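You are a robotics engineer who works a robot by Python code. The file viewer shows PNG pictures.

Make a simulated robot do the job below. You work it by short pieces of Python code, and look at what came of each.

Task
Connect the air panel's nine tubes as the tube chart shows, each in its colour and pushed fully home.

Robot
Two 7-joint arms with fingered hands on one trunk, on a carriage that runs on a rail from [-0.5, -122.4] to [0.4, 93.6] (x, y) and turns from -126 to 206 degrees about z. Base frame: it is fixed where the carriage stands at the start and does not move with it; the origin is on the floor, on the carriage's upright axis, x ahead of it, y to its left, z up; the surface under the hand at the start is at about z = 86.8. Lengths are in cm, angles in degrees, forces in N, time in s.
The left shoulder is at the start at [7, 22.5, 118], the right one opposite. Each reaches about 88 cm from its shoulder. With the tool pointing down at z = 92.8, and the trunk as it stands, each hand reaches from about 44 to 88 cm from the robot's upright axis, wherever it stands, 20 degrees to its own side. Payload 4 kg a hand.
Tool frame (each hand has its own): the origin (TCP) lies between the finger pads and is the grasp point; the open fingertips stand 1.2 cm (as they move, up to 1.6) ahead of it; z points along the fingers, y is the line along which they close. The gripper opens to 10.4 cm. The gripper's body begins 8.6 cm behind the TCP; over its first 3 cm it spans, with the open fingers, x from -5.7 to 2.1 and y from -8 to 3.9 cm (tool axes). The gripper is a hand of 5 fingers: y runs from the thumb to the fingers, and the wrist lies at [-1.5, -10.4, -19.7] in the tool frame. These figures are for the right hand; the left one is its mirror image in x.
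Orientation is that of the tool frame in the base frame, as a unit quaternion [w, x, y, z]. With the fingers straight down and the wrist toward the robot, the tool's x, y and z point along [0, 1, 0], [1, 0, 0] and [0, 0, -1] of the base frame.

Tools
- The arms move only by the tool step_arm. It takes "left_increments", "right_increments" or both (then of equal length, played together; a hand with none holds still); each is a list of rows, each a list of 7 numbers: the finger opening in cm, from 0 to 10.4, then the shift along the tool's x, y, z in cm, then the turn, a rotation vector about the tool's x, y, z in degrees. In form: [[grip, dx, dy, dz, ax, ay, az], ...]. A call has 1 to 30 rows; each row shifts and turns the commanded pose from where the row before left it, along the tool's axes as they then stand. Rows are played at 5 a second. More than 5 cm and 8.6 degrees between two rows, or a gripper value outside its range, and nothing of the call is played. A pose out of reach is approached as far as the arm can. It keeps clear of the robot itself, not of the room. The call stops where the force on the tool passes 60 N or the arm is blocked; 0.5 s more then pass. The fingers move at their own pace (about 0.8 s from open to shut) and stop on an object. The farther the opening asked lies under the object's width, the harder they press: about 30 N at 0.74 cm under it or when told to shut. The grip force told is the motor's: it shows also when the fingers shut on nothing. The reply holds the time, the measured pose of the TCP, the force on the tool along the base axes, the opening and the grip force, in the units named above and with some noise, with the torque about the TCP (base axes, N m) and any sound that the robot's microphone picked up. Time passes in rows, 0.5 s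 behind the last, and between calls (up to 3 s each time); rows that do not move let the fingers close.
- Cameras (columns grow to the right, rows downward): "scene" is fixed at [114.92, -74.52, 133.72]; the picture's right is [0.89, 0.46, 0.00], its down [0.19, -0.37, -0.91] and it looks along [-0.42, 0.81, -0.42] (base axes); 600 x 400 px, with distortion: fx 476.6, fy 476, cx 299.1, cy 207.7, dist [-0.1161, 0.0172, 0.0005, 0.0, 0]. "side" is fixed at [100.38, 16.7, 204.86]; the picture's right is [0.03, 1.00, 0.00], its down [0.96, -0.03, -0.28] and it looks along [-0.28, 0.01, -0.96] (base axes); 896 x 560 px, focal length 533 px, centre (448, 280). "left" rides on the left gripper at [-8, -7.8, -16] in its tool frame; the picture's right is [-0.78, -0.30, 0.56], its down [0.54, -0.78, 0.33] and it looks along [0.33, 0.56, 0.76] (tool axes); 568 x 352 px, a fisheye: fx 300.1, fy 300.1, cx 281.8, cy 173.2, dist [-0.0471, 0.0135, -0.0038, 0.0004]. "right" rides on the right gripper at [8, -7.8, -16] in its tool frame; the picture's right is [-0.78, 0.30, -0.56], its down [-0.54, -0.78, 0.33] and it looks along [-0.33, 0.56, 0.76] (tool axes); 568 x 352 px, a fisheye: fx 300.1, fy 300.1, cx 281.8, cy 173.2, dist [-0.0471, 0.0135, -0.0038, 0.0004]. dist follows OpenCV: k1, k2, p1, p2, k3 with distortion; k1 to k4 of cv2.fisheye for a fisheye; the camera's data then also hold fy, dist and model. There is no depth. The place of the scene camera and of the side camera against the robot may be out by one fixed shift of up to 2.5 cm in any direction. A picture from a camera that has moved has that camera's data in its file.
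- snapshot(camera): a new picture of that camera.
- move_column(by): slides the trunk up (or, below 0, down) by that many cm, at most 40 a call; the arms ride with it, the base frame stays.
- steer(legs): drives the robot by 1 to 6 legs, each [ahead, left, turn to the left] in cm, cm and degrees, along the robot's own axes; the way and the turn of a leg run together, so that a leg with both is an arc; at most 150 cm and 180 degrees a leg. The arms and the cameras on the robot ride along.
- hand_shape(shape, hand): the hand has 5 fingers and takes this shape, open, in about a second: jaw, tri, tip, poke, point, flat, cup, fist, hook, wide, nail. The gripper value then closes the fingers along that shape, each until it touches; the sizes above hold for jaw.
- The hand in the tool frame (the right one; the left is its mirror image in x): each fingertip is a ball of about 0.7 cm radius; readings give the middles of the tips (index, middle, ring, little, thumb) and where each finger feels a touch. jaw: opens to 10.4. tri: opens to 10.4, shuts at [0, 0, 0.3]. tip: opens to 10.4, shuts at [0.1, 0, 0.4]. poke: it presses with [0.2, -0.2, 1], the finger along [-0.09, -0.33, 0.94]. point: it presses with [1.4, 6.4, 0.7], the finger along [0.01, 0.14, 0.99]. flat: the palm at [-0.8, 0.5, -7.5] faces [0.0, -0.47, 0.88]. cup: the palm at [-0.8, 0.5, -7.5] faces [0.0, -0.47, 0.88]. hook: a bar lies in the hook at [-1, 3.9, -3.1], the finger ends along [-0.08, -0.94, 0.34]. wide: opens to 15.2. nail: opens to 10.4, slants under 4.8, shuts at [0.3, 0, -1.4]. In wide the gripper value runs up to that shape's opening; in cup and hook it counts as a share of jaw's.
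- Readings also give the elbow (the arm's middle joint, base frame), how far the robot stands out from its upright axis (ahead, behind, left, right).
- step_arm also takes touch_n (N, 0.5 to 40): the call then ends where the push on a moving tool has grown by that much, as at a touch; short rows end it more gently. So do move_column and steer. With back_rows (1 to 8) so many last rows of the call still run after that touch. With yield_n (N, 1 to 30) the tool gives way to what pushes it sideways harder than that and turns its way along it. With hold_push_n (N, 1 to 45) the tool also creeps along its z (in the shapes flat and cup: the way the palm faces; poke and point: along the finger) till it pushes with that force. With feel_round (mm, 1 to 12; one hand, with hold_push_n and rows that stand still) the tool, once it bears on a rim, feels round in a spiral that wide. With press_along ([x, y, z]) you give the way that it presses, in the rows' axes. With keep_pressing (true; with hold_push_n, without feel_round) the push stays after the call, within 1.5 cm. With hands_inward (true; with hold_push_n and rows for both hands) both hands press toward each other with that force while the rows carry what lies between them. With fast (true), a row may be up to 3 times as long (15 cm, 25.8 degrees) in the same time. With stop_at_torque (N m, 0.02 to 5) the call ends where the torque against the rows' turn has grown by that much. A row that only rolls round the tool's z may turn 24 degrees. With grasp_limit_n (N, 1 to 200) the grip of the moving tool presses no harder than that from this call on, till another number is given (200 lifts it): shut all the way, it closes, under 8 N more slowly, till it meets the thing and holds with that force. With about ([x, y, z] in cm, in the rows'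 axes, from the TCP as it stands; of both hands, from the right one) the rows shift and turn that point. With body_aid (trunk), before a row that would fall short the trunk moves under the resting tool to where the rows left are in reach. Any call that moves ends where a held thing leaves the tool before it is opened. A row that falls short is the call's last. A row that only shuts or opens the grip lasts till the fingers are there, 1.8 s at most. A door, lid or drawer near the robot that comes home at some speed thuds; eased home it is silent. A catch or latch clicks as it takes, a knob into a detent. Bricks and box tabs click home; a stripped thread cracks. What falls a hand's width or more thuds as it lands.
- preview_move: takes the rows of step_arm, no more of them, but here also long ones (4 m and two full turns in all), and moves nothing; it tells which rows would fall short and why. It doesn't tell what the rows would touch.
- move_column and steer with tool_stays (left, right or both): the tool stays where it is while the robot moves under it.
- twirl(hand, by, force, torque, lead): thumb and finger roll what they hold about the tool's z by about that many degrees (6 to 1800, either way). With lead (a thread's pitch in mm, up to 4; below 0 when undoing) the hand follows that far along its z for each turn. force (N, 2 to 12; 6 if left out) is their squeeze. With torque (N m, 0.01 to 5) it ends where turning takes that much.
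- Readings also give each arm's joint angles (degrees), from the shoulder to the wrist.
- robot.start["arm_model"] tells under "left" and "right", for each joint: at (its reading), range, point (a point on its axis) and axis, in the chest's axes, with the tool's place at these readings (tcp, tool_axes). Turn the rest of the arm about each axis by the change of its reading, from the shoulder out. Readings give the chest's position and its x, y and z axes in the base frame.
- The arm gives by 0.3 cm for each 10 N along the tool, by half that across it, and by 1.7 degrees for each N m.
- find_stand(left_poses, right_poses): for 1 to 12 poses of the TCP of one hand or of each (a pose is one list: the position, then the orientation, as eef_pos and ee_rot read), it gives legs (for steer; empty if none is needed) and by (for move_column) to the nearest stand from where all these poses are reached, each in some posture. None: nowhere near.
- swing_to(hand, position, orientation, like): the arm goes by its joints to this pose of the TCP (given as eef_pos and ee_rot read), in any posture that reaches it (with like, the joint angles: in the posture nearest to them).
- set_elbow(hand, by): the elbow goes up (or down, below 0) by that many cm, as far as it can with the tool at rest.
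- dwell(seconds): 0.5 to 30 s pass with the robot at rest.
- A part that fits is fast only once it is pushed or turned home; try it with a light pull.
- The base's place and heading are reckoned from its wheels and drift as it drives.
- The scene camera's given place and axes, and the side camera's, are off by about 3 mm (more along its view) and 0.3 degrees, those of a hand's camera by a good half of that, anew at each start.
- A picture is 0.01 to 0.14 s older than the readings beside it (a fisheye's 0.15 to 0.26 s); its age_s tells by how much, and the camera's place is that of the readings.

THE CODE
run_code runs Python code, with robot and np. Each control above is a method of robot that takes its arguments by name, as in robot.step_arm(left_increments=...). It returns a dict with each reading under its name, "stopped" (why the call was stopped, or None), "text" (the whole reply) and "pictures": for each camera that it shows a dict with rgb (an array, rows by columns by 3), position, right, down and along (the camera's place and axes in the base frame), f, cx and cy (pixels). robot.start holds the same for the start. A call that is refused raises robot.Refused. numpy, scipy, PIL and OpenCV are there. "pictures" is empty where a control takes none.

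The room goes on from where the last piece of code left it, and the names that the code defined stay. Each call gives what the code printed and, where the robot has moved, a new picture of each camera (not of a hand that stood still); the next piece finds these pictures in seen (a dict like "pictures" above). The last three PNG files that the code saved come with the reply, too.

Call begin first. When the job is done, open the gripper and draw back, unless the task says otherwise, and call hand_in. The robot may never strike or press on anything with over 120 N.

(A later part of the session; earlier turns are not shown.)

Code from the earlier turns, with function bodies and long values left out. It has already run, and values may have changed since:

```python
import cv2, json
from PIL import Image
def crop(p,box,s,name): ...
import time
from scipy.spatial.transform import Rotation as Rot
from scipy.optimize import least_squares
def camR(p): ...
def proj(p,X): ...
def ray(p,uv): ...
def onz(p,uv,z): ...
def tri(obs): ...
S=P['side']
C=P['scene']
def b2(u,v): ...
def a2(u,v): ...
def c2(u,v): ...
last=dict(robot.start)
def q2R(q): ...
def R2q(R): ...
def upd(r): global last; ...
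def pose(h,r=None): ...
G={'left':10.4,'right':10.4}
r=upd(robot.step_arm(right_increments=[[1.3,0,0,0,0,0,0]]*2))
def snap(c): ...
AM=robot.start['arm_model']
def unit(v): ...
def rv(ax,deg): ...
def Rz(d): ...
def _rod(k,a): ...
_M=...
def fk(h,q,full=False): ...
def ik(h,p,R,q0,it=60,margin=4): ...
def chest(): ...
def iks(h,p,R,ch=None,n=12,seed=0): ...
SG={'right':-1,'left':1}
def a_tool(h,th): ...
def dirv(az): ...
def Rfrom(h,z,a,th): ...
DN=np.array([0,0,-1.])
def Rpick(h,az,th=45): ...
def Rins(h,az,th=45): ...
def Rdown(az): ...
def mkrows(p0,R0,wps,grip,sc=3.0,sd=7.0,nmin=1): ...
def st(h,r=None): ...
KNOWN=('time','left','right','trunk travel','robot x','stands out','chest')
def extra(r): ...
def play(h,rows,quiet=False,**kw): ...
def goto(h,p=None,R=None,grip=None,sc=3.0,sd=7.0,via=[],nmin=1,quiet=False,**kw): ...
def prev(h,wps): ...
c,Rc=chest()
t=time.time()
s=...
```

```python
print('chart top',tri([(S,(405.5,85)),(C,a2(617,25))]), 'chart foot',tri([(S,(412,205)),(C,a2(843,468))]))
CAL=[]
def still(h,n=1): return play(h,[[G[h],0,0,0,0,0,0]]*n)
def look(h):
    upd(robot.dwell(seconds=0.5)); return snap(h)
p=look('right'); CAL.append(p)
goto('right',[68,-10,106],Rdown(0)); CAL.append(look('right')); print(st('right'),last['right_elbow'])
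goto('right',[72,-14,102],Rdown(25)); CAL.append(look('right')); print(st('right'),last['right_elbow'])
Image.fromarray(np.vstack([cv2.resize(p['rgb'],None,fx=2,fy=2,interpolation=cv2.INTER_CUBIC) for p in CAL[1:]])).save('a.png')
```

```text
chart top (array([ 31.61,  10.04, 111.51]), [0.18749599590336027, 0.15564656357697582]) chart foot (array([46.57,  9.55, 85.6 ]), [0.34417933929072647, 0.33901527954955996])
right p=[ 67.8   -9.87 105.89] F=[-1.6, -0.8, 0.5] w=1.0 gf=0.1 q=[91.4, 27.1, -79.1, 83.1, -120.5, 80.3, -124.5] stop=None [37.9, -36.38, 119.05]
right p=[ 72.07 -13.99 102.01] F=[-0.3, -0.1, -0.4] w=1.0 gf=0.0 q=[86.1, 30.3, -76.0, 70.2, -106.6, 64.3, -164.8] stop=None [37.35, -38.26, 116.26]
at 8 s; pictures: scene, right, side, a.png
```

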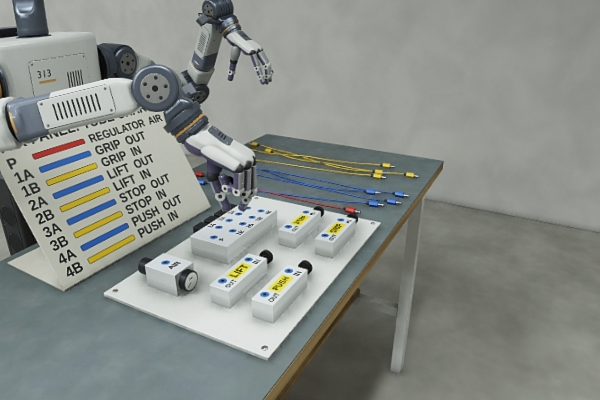

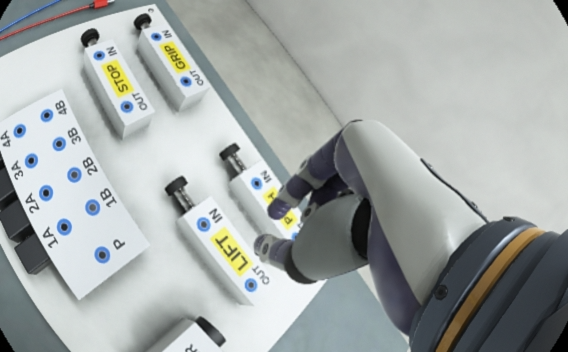

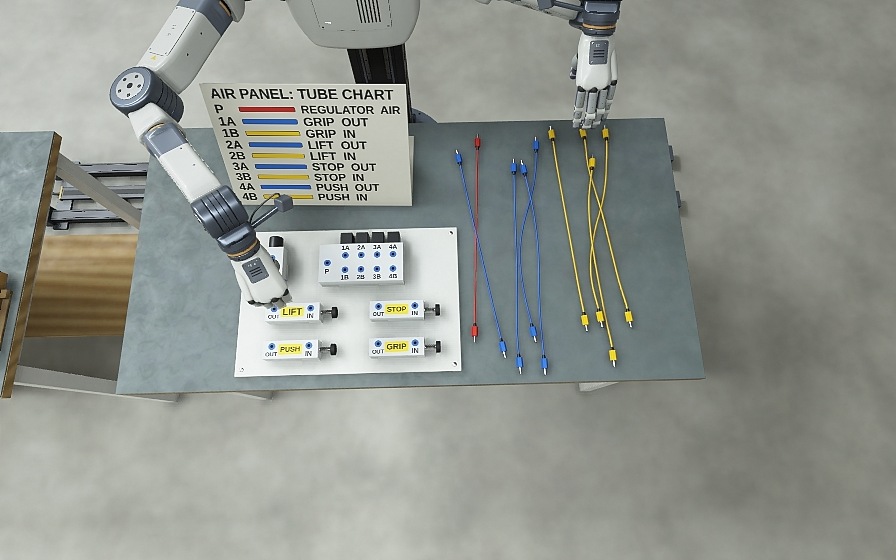

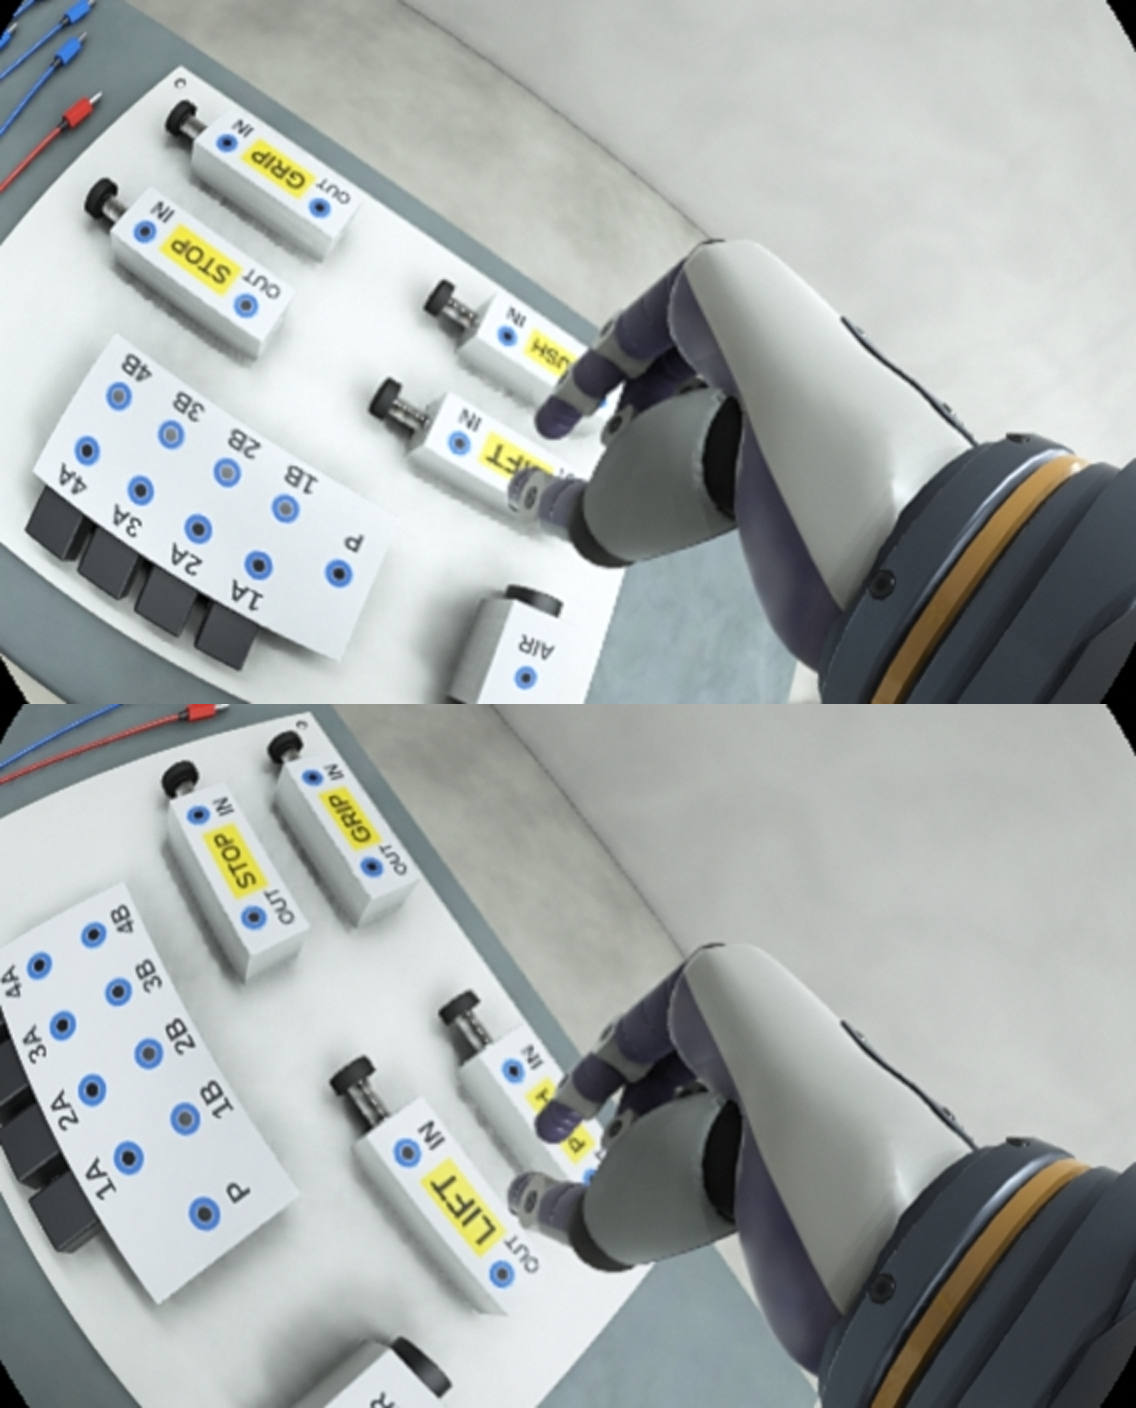

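```python
SIDE0=snap('side'); SCENE0=robot.start['pictures']['scene']
def segpts(a,b,n=12): return a+np.linspace(0,1,n)[:,None]*(b-a)
def chart_d(X):
    X=np.atleast_2d(X); A=np.array([46.8,86.8]); B=np.array([31.5,112.9]); d=B-A
    t=np.clip(((X[:,[0,2]]-A)@d)/(d@d),0,1); e=np.linalg.norm(X[:,[0,2]]-A-t[:,None]*d,axis=1)
    dy=np.maximum(0,np.maximum(-33.5-X[:,1],X[:,1]-10.5)); return np.hypot(e,dy)
def table_d(X):
    X=np.atleast_2d(X); lo=np.array([24,-56,80]); hi=np.array([91,74,86.8]); return np.linalg.norm(np.maximum(0,np.maximum(lo-X,X-hi)),axis=1)
def arm_clear(h,q=None,ch=None):
    c,Rc=ch or chest(); q=last[h+'_joint angles'] if q is None else q
    p,R,pts,_=fk(h,q,True); W=c+pts@Rc.T; p=c+Rc@p; R=Rc@R
    X=np.vstack([segpts(W[1],W[3]),segpts(W[3],W[5])]); cam=p+R@np.array([-8*SG[h],-7.8,-16])
    Y=segpts(W[5],p+R@np.array([SG[h]*1.5,0,-7]))
    return round(float(min(chart_d(X).min()-6,chart_d(Y).min()-4.5,chart_d(cam).min()-2.5)),1),round(float(table_d(X).min()-6),1)
print(arm_clear('right'),arm_clear('left'))
r=upd(robot.move_column(by=10)); print(r['chest position'],st('right'))
for p_,az in [([66,-2,101],-10),([64,-2,101],-45),([66,-12,100],-70),([74,-4,101],-45),([73,-18,99],-35)]:
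    goto('right',p_,Rdown(az)); CAL.append(look('right')); print(st('right'),last['right_elbow'],arm_clear('right'),last['chest position'])
Image.fromarray(np.vstack([np.hstack([CAL[3]['rgb'],CAL[4]['rgb']]),np.hstack([CAL[5]['rgb'],CAL[6]['rgb']])])).save('a.png')
```

```text
(-1.8, 23.7) (21.7, 18.7)
[-0.02, -0.09, 128.01] right p=[ 72.02 -13.99 111.97] F=[-0.8, 0.6, -0.1] w=1.0 gf=0.0 q=[85.6, 30.2, -75.4, 70.1, -107.1, 64.5, -164.9] stop=None
right p=[ 65.96  -1.79 100.88] F=[0.0, -0.4, 0.2] w=1.0 gf=0.1 q=[78.6, 15.3, -86.0, 79.9, -137.1, 79.6, -102.0] stop=None [39.94, -29.42, 121.57] (4.1, 27.8) [-0.06, -0.07, 128.01]
  goto off 0.38 0.5 right p=[ 64.05  -2.33 101.18] F=[-0.4, -0.2, 0.1] w=1.0 gf=0.0 q=[80.1, 6.2, -88.1, 71.9, -134.8, 100.3, -71.6] stop=None
right p=[ 64.06  -2.35 101.18] F=[-0.9, 0.3, -1.3] w=1.0 gf=0.0 q=[80.1, 6.2, -88.1, 71.9, -134.8, 100.3, -71.8] stop=None [40.41, -24.12, 122.29] (5.0, 28.0) [-0.07, 0.05, 128.22]
right p=[ 65.92 -11.85 100.01] F=[0.9, -0.5, 0.2] w=1.0 gf=0.1 q=[81.3, 10.4, -89.8, 63.1, -128.4, 105.0, -59.8] stop=None [40.22, -26.77, 122.83] (5.4, 27.1) [0.1, -0.04, 128.09]
right p=[ 74.14  -3.84 100.73] F=[0.1, 0.0, -0.2] w=1.0 gf=0.1 q=[83.5, -5.8, -92.4, 35.5, -129.9, 82.8, -88.9] stop=None [40.35, -17.34, 123.87] (6.4, 27.8) [0.09, -0.04, 128.09]
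  goto off 0.33 0.3 right p=[ 72.85 -18.26  99.13] F=[-0.6, 0.1, -0.1] w=1.0 gf=0.1 q=[81.5, 22.3, -92.0, 64.5, -131.9, 76.0, -95.0] stop=None
right p=[ 72.86 -18.28  99.14] F=[0.5, 0.8, -0.4] w=1.0 gf=0.1 q=[81.5, 22.2, -92.0, 64.4, -131.9, 76.1, -95.0] stop=None [38.99, -33.3, 123.5] (5.6, 26.1) [-0.05, -0.02, 128.41]
at 20 s; pictures: scene, right, left, side, a.png
```

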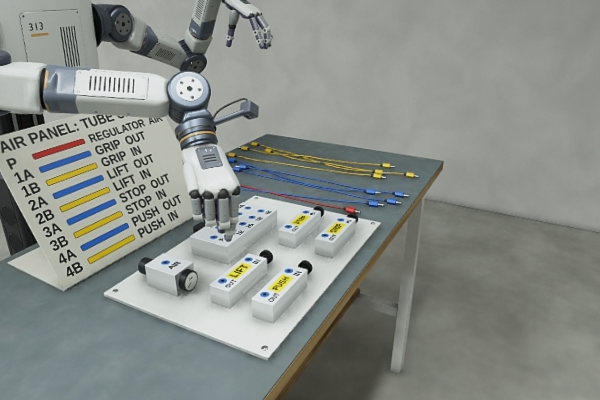

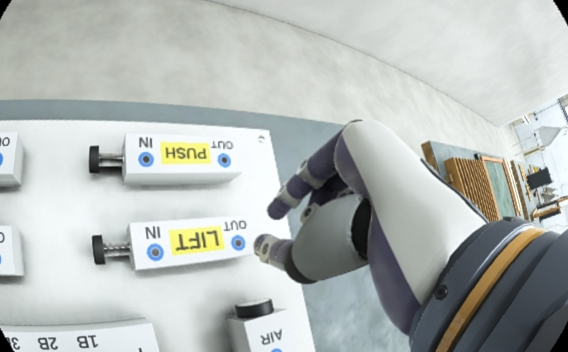

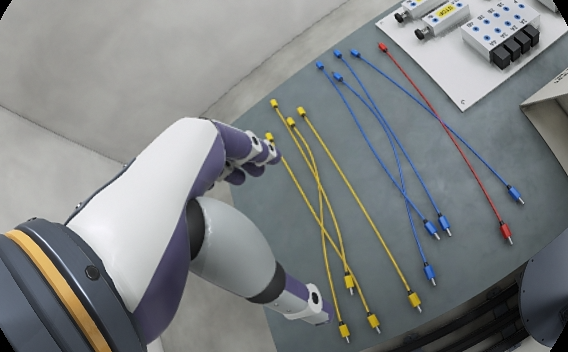

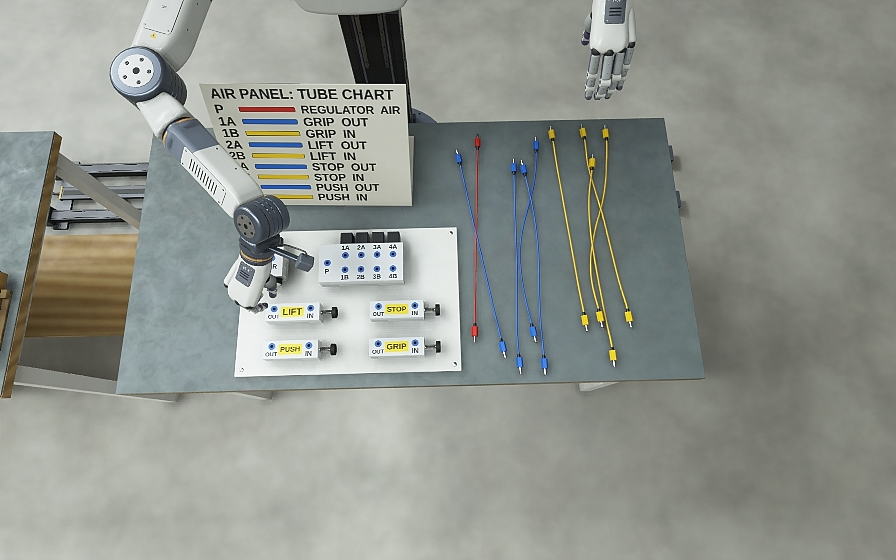

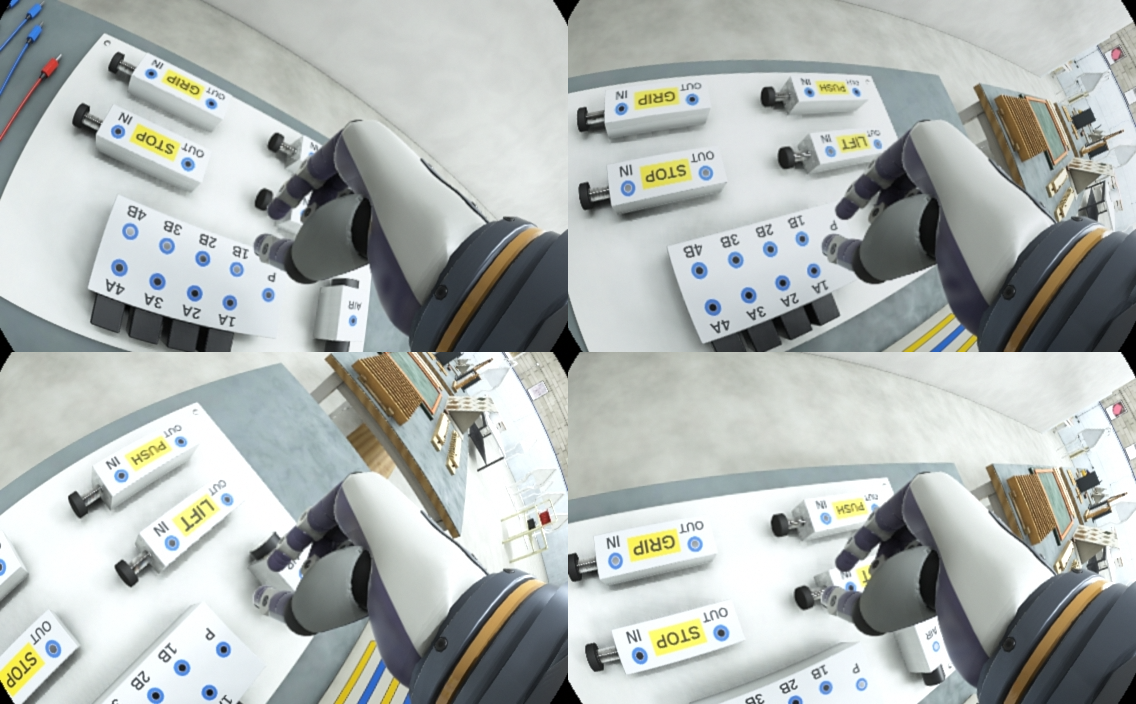

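```python
PORT0={'AIR':[60.8,-22,90.5],'P':[62.2,-9.6,90.1],'LO':[72.4,-21,89.7],'LI':[72.4,-13,89.7],'PO':[80.8,-21,89.7],'PI':[80.8,-13,89.7],'SO':[72.4,2,89.7],'SI':[72.4,10,89.7],'GO':[80.8,2,89.7],'GI':[80.8,10,89.7]}
for i in range(4):
    PORT0[f'{i+1}A']=[60.45,-5.57+3.617*i,90.05]; PORT0[f'{i+1}B']=[63.9,-5.57+3.617*i,90.05]
def rings(p):
    s=4; im=cv2.resize(p['rgb'],None,fx=s,fy=s,interpolation=cv2.INTER_CUBIC).astype(float)
    b=im[...,2]-im[...,0]; m=(b>50).astype(np.uint8); out=[]
    cs,_=cv2.findContours(m,cv2.RETR_EXTERNAL,cv2.CHAIN_APPROX_NONE)
    for c in cs:
        A=cv2.contourArea(c)
        if A<200 or A>30000 or len(c)<10: continue
        (x,y),(w,h_),an=cv2.fitEllipse(c)
        if abs(A/(np.pi*w*h_/4)-1)>0.04 or min(w,h_)/max(w,h_)<0.35: continue
        if c[:,0,0].min()<2 or c[:,0,1].min()<2 or c[:,0,0].max()>m.shape[1]-3 or c[:,0,1].max()>m.shape[0]-3: continue
        if cv2.contourArea(cv2.convexHull(c))>A*1.06: continue
        out.append(((x+.5)/s-.5,(y+.5)/s-.5,max(w,h_)/s))
    return np.array(out).reshape(-1,3)
SCENE0['cam']='scene'
for off in [(0,0,1.2)]:
  for p in CAL[:3]:
    R_=rings(p); pr=proj(p,np.array(list(PORT0.values()))+off)
    print(len(R_),[(k,(R_[np.argmin(np.linalg.norm(R_[:,:2]-u,axis=1)),:2]-u).round().tolist()) for k,u in zip(PORT0,pr)][:8])
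print(tri([(CAL[1],(339/2,573/2)),(CAL[2],(204/2,(1214-704)/2)),(CAL[3],(268,295)),(CAL[5],(223,297))]))
```

```text
17 [('AIR', [-69.0, -47.0]), ('P', [-9.0, -8.0]), ('LO', [-29.0, -66.0]), ('LI', [5.0, -44.0]), ('PO', [-39.0, -28.0]), ('PI', [-8.0, -5.0]), ('SO', [-7.0, -6.0]), ('SI', [-5.0, -6.0])]
16 [('AIR', [-12.0, -10.0]), ('P', [-11.0, -11.0]), ('LO', [-63.0, -38.0]), ('LI', [-11.0, -9.0]), ('PO', [-56.0, -37.0]), ('PI', [-10.0, -7.0]), ('SO', [-7.0, -8.0]), ('SI', [-4.0, -6.0])]
16 [('AIR', [61.0, -102.0]), ('P', [-3.0, -18.0]), ('LO', [-9.0, -15.0]), ('LI', [-6.0, -15.0]), ('PO', [-55.0, 35.0]), ('PI', [-8.0, -11.0]), ('SO', [-0.0, -8.0]), ('SI', [2.0, -5.0])]
(array([62.8 , -8.29, 90.73]), [0.28455236600160244, 1.5689266493531089, 2.3037364663252884, 3.513595699207579])
at 20 s; pictures: none, as the robot has not moved
```

```python
PN=list(PORT0); PX=np.array([PORT0[k] for k in PN])+[0.6,1.3,0.65]
def match(p,X,tol=9):
    R_=rings(p); pr=proj(p,X); o=[]
    if len(R_)==0: return o
    for i,u in enumerate(pr):
        d=np.linalg.norm(R_[:,:2]-u,axis=1); j=np.argmin(d)
        if d[j]<tol: o.append((i,R_[j,:2]))
    return o
def adj(p,d):
    R=camR(p); q=dict(p); q['position']=p['position']+R.T@d[:3]
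    R2=Rot.from_rotvec(np.radians(d[3:6])).as_matrix()@R; q['right'],q['down'],q['along']=R2
    q['cx']=p['cx']+(d[6] if len(d)>6 else 0); q['cy']=p['cy']+(d[7] if len(d)>6 else 0)
    return q
OB=[match(p,PX) for p in CAL]; print([len(o) for o in OB])
def ba(CAL,OB,pv=False):
    n=len(CAL)
    def res(x):
        X=x[:54].reshape(18,3); r=[]
        for k,(p,o) in enumerate(zip(CAL,OB)):
            d=x[54:60] if p['cam']=='right' else x[60:66]
            if pv: d=d+x[66+6*k:72+6*k]
            q=adj(p,d); r.append((proj(q,X[[i for i,_ in o]])-np.array([u for _,u in o])).ravel()/0.25)
        r.append(x[54:66]/np.tile([.2,.2,.2,.2,.2,.2],2))
        if pv: r.append(x[66:]/np.tile([.05,.05,.05,.1,.1,.1],n))
        return np.concatenate(r)
    s=least_squares(res,np.r_[PX.ravel(),np.zeros(12+(6*n if pv else 0))],loss='soft_l1'); return s
for pv in(False,True):
    s=ba(CAL,OB,pv); N=sum(len(o) for o in OB)*2; print('rms px',np.sqrt(np.mean(s.fun[:N]**2))*.25,s.x[54:66])
    if pv: print(s.x[66:].reshape(-1,6))
    for k,X in zip(PN,s.x[:54].reshape(18,3)): print(k,X,end='; ')
    print()
for p in CAL: print(p['R'].T@(p['position']-p['tcp']),p['R'].T@p['along'],p['R'].T@p['right'])
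```

```text
[14, 16, 16, 14, 16, 8, 8, 4]
rms px 0.44275142754491414 [-0.06  0.22 -0.35  0.18  0.21 -0.29  0.    0.    0.    0.    0.    0.  ]
AIR [ 60.99 -20.67  90.46]; P [62.42 -8.16 90.27]; LO [ 72.76 -19.73  89.76]; LI [ 72.81 -11.68  89.73]; PO [ 81.16 -19.85  89.7 ]; PI [ 81.14 -11.73  89.78]; SO [72.86  3.42 89.82]; SI [72.86 11.46 89.93]; GO [81.22  3.37 89.76]; GI [81.25 11.43 89.83]; 1A [60.73 -4.11 90.18]; 1B [64.16 -4.15 90.26]; 2A [60.76 -0.48 90.19]; 2B [64.2  -0.51 90.17]; 3A [60.78  3.14 90.2 ]; 3B [64.22  3.11 90.18]; 4A [60.8   6.75 90.22]; 4B [64.25  6.73 90.18]; 
rms px 0.06460804872602009 [-0.21  0.2  -0.29  0.1  -0.09 -0.08 -0.   -0.    0.    0.   -0.    0.  ]
[[-0.01  0.01 -0.11  0.05  0.01 -0.1 ]
 [ 0.01 -0.03  0.04  0.01 -0.07 -0.06]
 [ 0.02 -0.02 -0.15 -0.04  0.01  0.02]
 [ 0.06  0.01  0.02 -0.01 -0.1   0.  ]
 [ 0.03 -0.01  0.12 -0.   -0.04  0.02]
 [-0.06  0.02  0.01  0.02  0.08  0.02]
 [-0.02 -0.   -0.   -0.02  0.    0.02]
 [-0.03  0.02 -0.03  0.03  0.07  0.02]]
AIR [ 61.14 -20.63  90.7 ]; P [62.51 -8.19 90.35]; LO [ 72.77 -19.65  89.91]; LI [ 72.79 -11.63  89.95]; PO [ 81.04 -19.64  89.98]; PI [ 81.08 -11.66  89.95]; SO [72.84  3.34 89.98]; SI [72.87 11.33 89.99]; GO [81.13  3.3  89.96]; GI [81.16 11.29 89.97]; 1A [60.82 -4.18 90.34]; 1B [64.23 -4.2  90.36]; 2A [60.84 -0.59 90.35]; 2B [64.24 -0.6  90.35]; 3A [60.86  3.   90.35]; 3B [64.26  2.99 90.36]; 4A [60.88  6.59 90.36]; 4B [64.28  6.57 90.36]; 
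[  8.11  -7.74 -15.83] [-0.34  0.56  0.76] [-0.77  0.3  -0.56]
[  8.07  -7.76 -15.97] [-0.33  0.55  0.76] [-0.77  0.3  -0.56]
[  7.98  -7.74 -15.88] [-0.33  0.56  0.76] [-0.78  0.29 -0.56]
[  8.04  -7.77 -16.  ] [-0.33  0.55  0.76] [-0.78  0.29 -0.56]
[  8.21  -7.99 -15.99] [-0.34  0.56  0.76] [-0.78  0.29 -0.56]
[  8.12  -7.71 -16.16] [-0.33  0.55  0.76] [-0.78  0.3  -0.56]
[  7.96  -7.79 -16.12] [-0.33  0.56  0.76] [-0.78  0.3  -0.56]
[  8.05  -7.76 -16.05] [-0.33  0.56  0.76] [-0.78  0.3  -0.56]
at 20 s; pictures: none, as the robot has not moved
```

```python
def layout(x):
    x0,y0,z0,yaw=x[:4]; L={}
    for i in range(4): L[f'{i+1}A']=[-1.7,3.6*i,0]; L[f'{i+1}B']=[1.7,3.6*i,0]
    L['P']=[0,-4,0]; L['AIR']=[x[4],x[5],x[6]]
    for k,(ix,y) in dict(LO=(0,-15.5),LI=(0,-7.5),PO=(1,-15.5),PI=(1,-7.5),SO=(0,7.5),SI=(0,15.5),GO=(1,7.5),GI=(1,15.5)).items(): L[k]=[x[7]+ix*x[8],y+x[9],-0.4]
    return np.array([L[k] for k in PN])@Rz(yaw).T+[x0,y0,z0]
X0=s.x[:54].reshape(18,3)
lx=least_squares(lambda x:(layout(x)-X0).ravel(),[62.5,-4.2,90.35,0,-1.3,-16.4,.35,10.3,8.3,0]); print(lx.x,np.abs(lx.fun).max())
PX=layout(lx.x)
def pnp(p,o,X):
    f=lambda d:(proj(adj(p,d),X[[i for i,_ in o]])-np.array([u for _,u in o])).ravel()
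    s=least_squares(f,np.zeros(6)); return adj(p,s.x),s.x,np.sqrt(np.mean(s.fun**2))
for p,o in zip(CAL,OB):
    q,d,e=pnp(p,o,PX); Rm=camR(q)@p['R']
    if p is CAL[0]: Rm0=Rm
    print(len(o),round(e,3),'vs given',d,' in tool',p['R'].T@(q['position']-p['tcp']),np.degrees(Rot.from_matrix(Rm@Rm0.T).as_rotvec()), 'world diff',q['position']-p['position'],q['position']-p['tcp']-p['R']@[8,-7.8,-16])
for i in range(4):
    r=upd(robot.dwell(seconds=0.5)); p=snap('right'); print(r['right_eef_pos'],r['right_ee_rot'],p['position'],r['chest position'],r['robot x, y, heading'])
```

```text
[ 62.53  -4.2   90.36  -0.21  -1.33 -16.43   0.34  10.29   8.29   0.09] 0.04751529013269362
14 0.123 vs given [-0.36  0.04 -0.56  0.33 -0.3  -0.04]  in tool [  8.56  -8.19 -16.05] [0. 0. 0.] world diff [-0.45  0.45  0.22] [-0.39  0.56  0.05]
16 0.094 vs given [-0.13  0.12 -0.24  0.2  -0.04 -0.11]  in tool [  8.19  -8.02 -16.04] [-0.14  0.31 -0.06] world diff [-0.26  0.11  0.07] [-0.22  0.19  0.04]
16 0.067 vs given [-0.1   0.15 -0.44  0.12  0.06 -0.02]  in tool [  8.12  -8.14 -16.11] [-0.43  0.38 -0.18] world diff [-0.41 -0.04  0.23] [-0.35 -0.03  0.11]
14 0.077 vs given [-0.1   0.17 -0.28  0.14 -0.08 -0.02]  in tool [  8.12  -8.09 -16.1 ] [-0.2   0.32 -0.28] world diff [-0.3   0.13  0.1 ] [-0.26  0.17  0.1 ]
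16 0.089 vs given [-0.22  0.13 -0.21  0.19 -0.23  0.05]  in tool [  8.38  -8.27 -15.99] [-0.3  -0.04 -0.18] world diff [-0.08  0.32 -0.  ] [-0.06  0.6  -0.01]
8 0.065 vs given [-0.27  0.23 -0.28  0.09 -0.04 -0.09]  in tool [  8.3   -8.13 -16.16] [-0.27  0.42 -0.22] world diff [ 0.03  0.45 -0.01] [0.17 0.41 0.15]
8 0.102 vs given [-0.3   0.25 -0.35 -0.04 -0.23 -0.06]  in tool [  8.17  -8.27 -16.14] [-0.41  0.17 -0.07] world diff [-0.19  0.49  0.01] [-0.21  0.45  0.14]
4 0.024 vs given [-0.36  0.2  -0.35  0.14 -0.32  0.05]  in tool [  8.34  -8.22 -16.06] [-0.4   0.06 -0.1 ] world diff [-0.21  0.5   0.01] [-0.15  0.52  0.06]
[72.87, -18.25, 99.15] [-0.003, 0.887, 0.461, -0.001] [ 71.21  -7.27 115.26] [-0.04, -0.01, 128.41] [0.2, 0.06, -0.1]
[72.87, -18.24, 99.14] [-0.003, 0.887, 0.461, -0.001] [ 71.21  -7.26 115.25] [-0.04, 0.0, 128.41] [0.2, 0.06, -0.1]
[72.87, -18.24, 99.14] [-0.003, 0.887, 0.461, -0.001] [ 71.21  -7.25 115.25] [-0.04, 0.01, 128.41] [0.2, 0.06, -0.1]
[72.87, -18.24, 99.14] [-0.003, 0.887, 0.461, -0.001] [ 71.22  -7.26 115.25] [-0.04, 0.01, 128.41] [0.2, 0.06, -0.1]
at 22 s; pictures: scene, side
```

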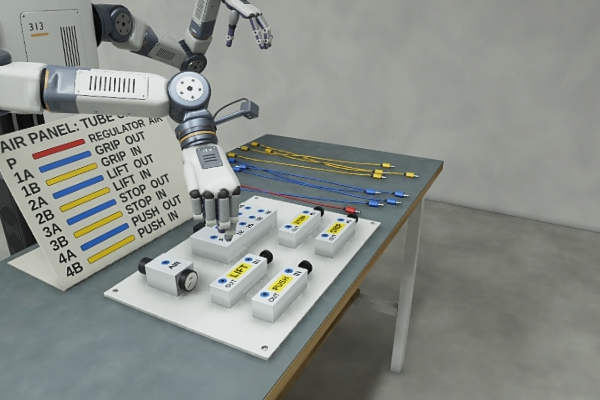

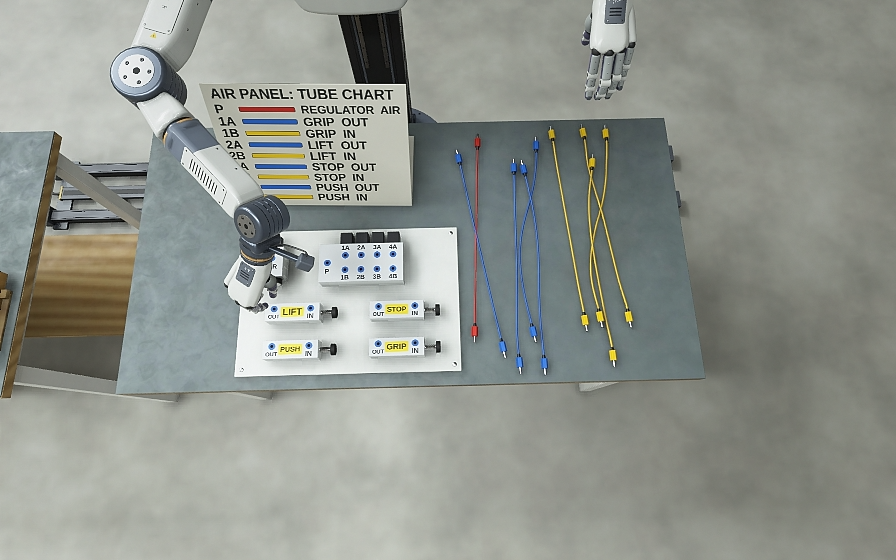

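```python
PORT=dict(zip(PN,PX))
FIX={}
for nm,p in(('side',robot.start['pictures']['side']),('scene',SCENE0)):
    o=match(p,np.array([PORT0[k] for k in PN]),4); I=[i for i,_ in o]; U=np.array([u for _,u in o])
    def f(d): 
        q=adj(p,d); return np.r_[(proj(q,PX[I])-U).ravel()/0.15,(q['position']-p['position']-[0.4,1.4,0.3])/0.7,d[3:]/0.3]
    s=least_squares(f,np.zeros(6)); FIX[nm]=s.x; print(nm,len(o),s.x,adj(p,s.x)['position']-p['position'],np.sqrt(np.mean(s.fun[:-6]**2))*.15)
def cs(c):
    p=snap(c); return adj(p,FIX[c])
goto('right',[58,-35,122],Rdown(10)); print(st('right'),arm_clear('right'))
upd(robot.hand_shape(shape='tip',hand='left')); G['left']=3.5; still('left')
print(prev('left',[([70,36,105],Rdown(0)),([76,32,98],Rpick('left',0))]))
```

```text
side 18 [ 1.27  0.14  0.05  0.08 -0.02 -0.05] [ 0.15  1.27 -0.09] 0.05842866799177788
scene 8 [ 0.43 -0.78  0.4  -0.   -0.26  0.23] [0.07 0.81 0.54] 0.09532009398676636
  goto off 0.34 0.3 right p=[ 57.83 -34.76 122.17] F=[0.0, 0.7, -0.6] w=1.0 gf=0.1 q=[99.0, 67.7, -78.5, 99.6, -97.2, 74.5, -157.2] stop=None
right p=[ 57.83 -34.76 122.17] F=[0.0, 0.7, -0.6] w=1.0 gf=0.1 q=[99.0, 67.7, -78.5, 99.6, -97.2, 74.5, -157.2] stop=None (18.5, 38.0)
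every row is in reach
left fingertips at the last pose, as now bent (base frame): [[76.3, 29.5, 97.7], [73.3, 32.3, 101.9], [73.9, 32.6, 103.6], [74.2, 32.7, 104.9], [76.2, 34.4, 97.8]]
at 27 s; pictures: scene, right, left, side
```

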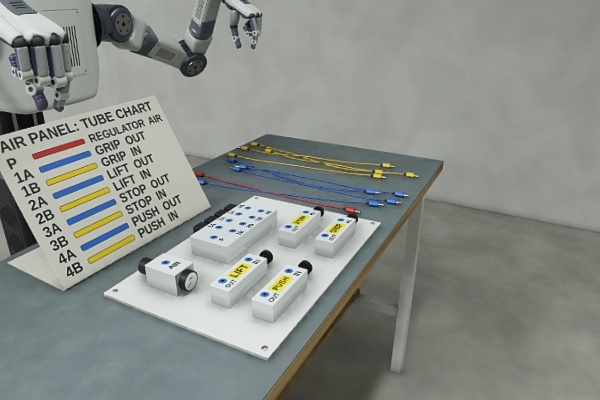

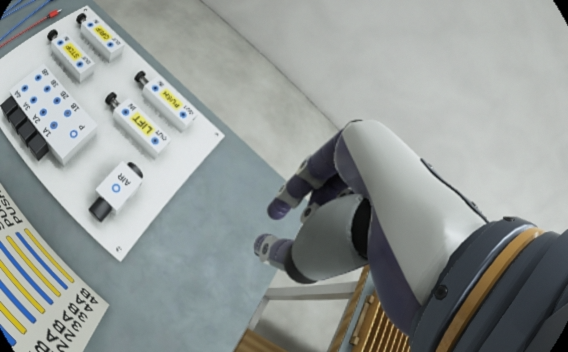

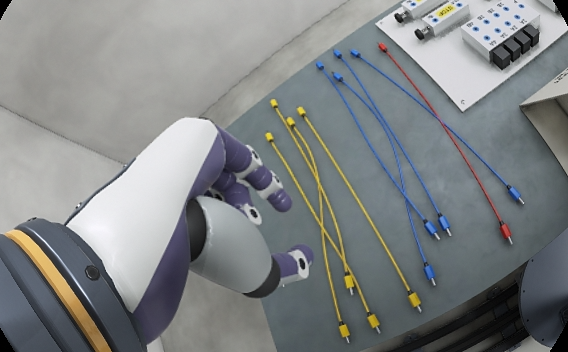

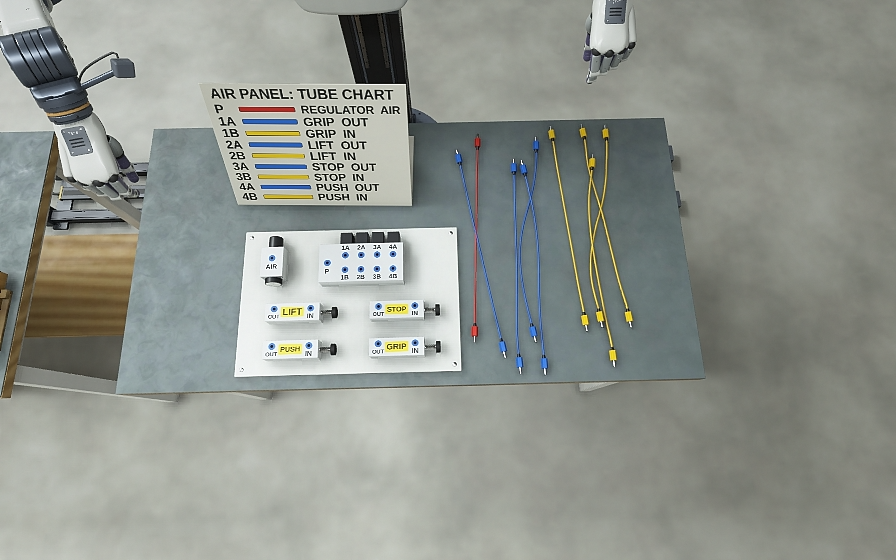

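```python
LC=[]
goto('left',[68,14,104],Rdown(0)); LC.append(look('left')); print(st('left'),last['left_elbow'],arm_clear('left'))
goto('left',[74,22,99],Rdown(-20)); LC.append(look('left')); print(st('left'),last['left_elbow'],arm_clear('left'))
goto('left',[76,30,96],Rpick('left',0,60)); LC.append(look('left')); print(st('left'),last['left_elbow'],arm_clear('left'))
Image.fromarray(np.vstack([cv2.resize(p['rgb'],None,fx=2,fy=2,interpolation=cv2.INTER_CUBIC) for p in LC[1:]])).save('a.png')
```

```text
left p=[ 68.02  13.82 104.23] F=[-0.3, 0.7, 0.1] w=3.24 gf=0.0 q=[56.4, 22.4, -44.3, 85.2, 29.4, -85.1, 37.9] stop=None [34.4, 34.26, 111.83] (14.4, 19.1)
left p=[74.07 21.88 98.78] F=[-0.5, -0.4, 0.0] w=3.24 gf=0.0 q=[58.1, 25.3, -41.1, 61.9, 48.6, -64.8, -0.8] stop=None [34.33, 35.89, 113.22] (16.5, 20.3)
left p=[75.96 30.07 95.97] F=[0.9, 0.1, -0.4] w=3.24 gf=0.0 q=[63.7, 25.0, -34.0, 30.5, 84.1, -69.6, -114.6] stop=None [35.77, 35.89, 116.03] (16.7, 21.0)
at 37 s; pictures: scene, left, side, a.png
```

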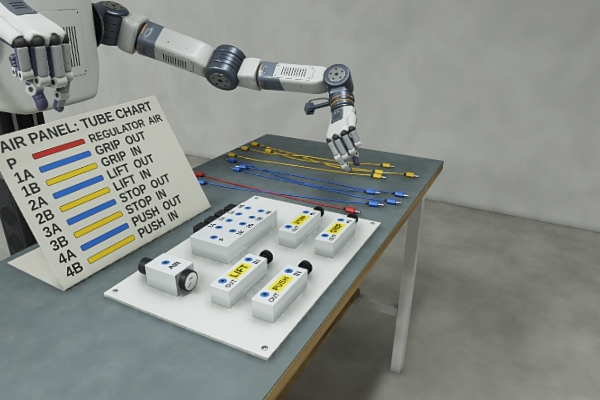

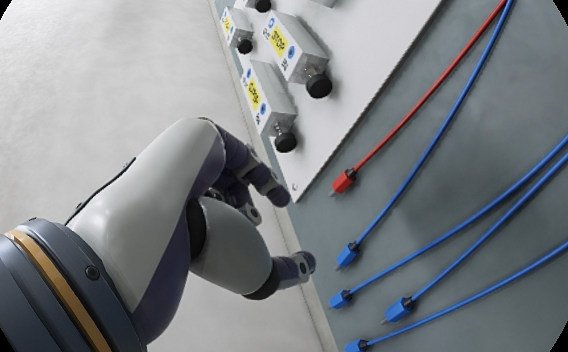

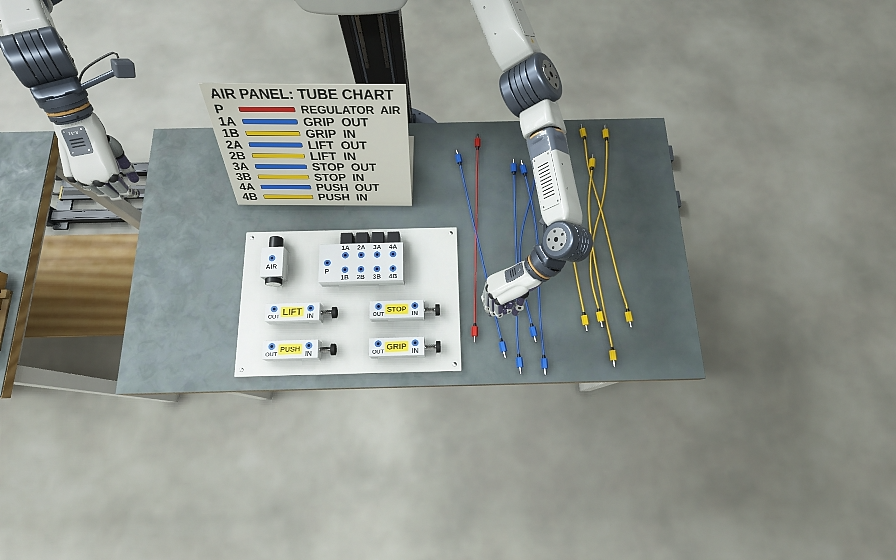

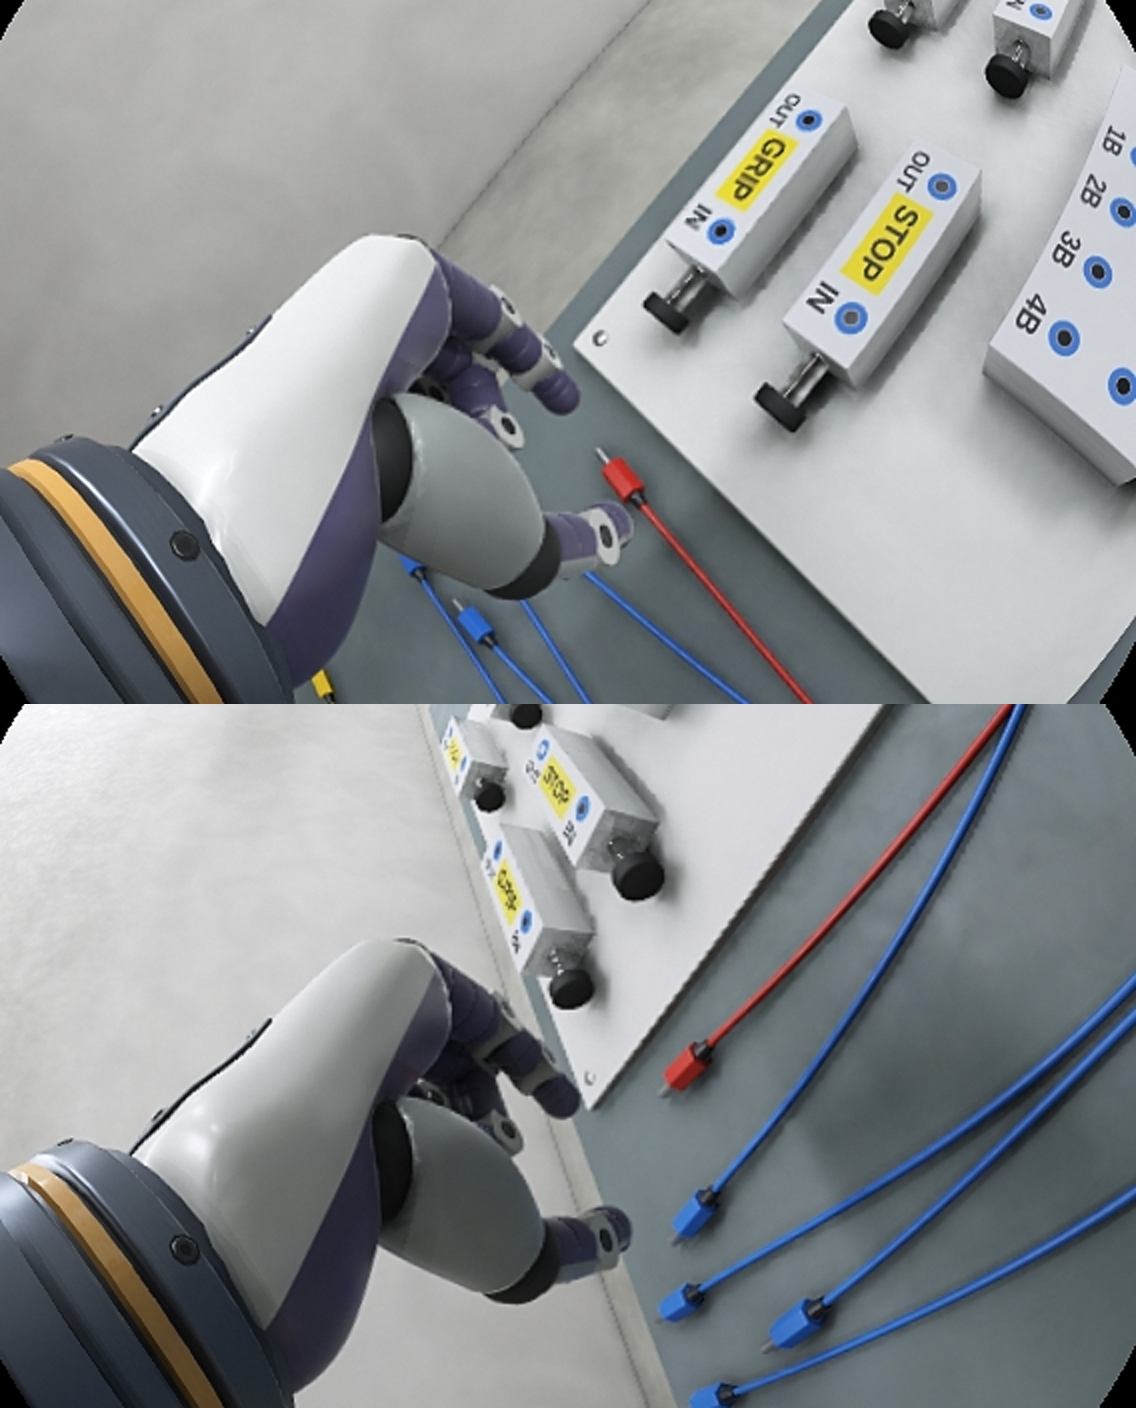

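```python
def zoom(p,box,s):
    im=p['rgb'] if isinstance(p,dict) else p
    x0,y0,x1,y1=[int(v) for v in box]; pad=200
    im=cv2.copyMakeBorder(im,pad,pad,pad,pad,cv2.BORDER_CONSTANT)
    return cv2.resize(im[y0+pad:y1+pad,x0+pad:x1+pad],None,fx=s,fy=s,interpolation=cv2.INTER_CUBIC)
def save(im,n='a.png'): Image.fromarray(im).save(n)
save(np.vstack([np.hstack([zoom(LC[1],(290,215,340,265),12),zoom(LC[2],(320,155,370,205),12)]),np.hstack([zoom(LC[2],(375,285,425,335),12),zoom(LC[2],(325,232,375,282),12)])]))
for p in LC[:2]:
    o=match(p,PX); q,d,e=pnp(p,o,PX); print(len(o),e,d,p['R'].T@(q['position']-p['tcp']))
save(cv2.resize(LC[0]['rgb'],None,fx=2,fy=2,interpolation=cv2.INTER_CUBIC),'b.png')
```

```text
17 0.059937837932818955 [-0.03  0.44  0.41  0.03 -0.3   0.04] [ -7.64  -7.71 -15.39]
7 0.0349284204847881 [ 0.1   0.39  0.39 -0.02 -0.2  -0.08] [ -7.82  -7.9  -15.5 ]
at 37 s; pictures: a.png, b.png
```

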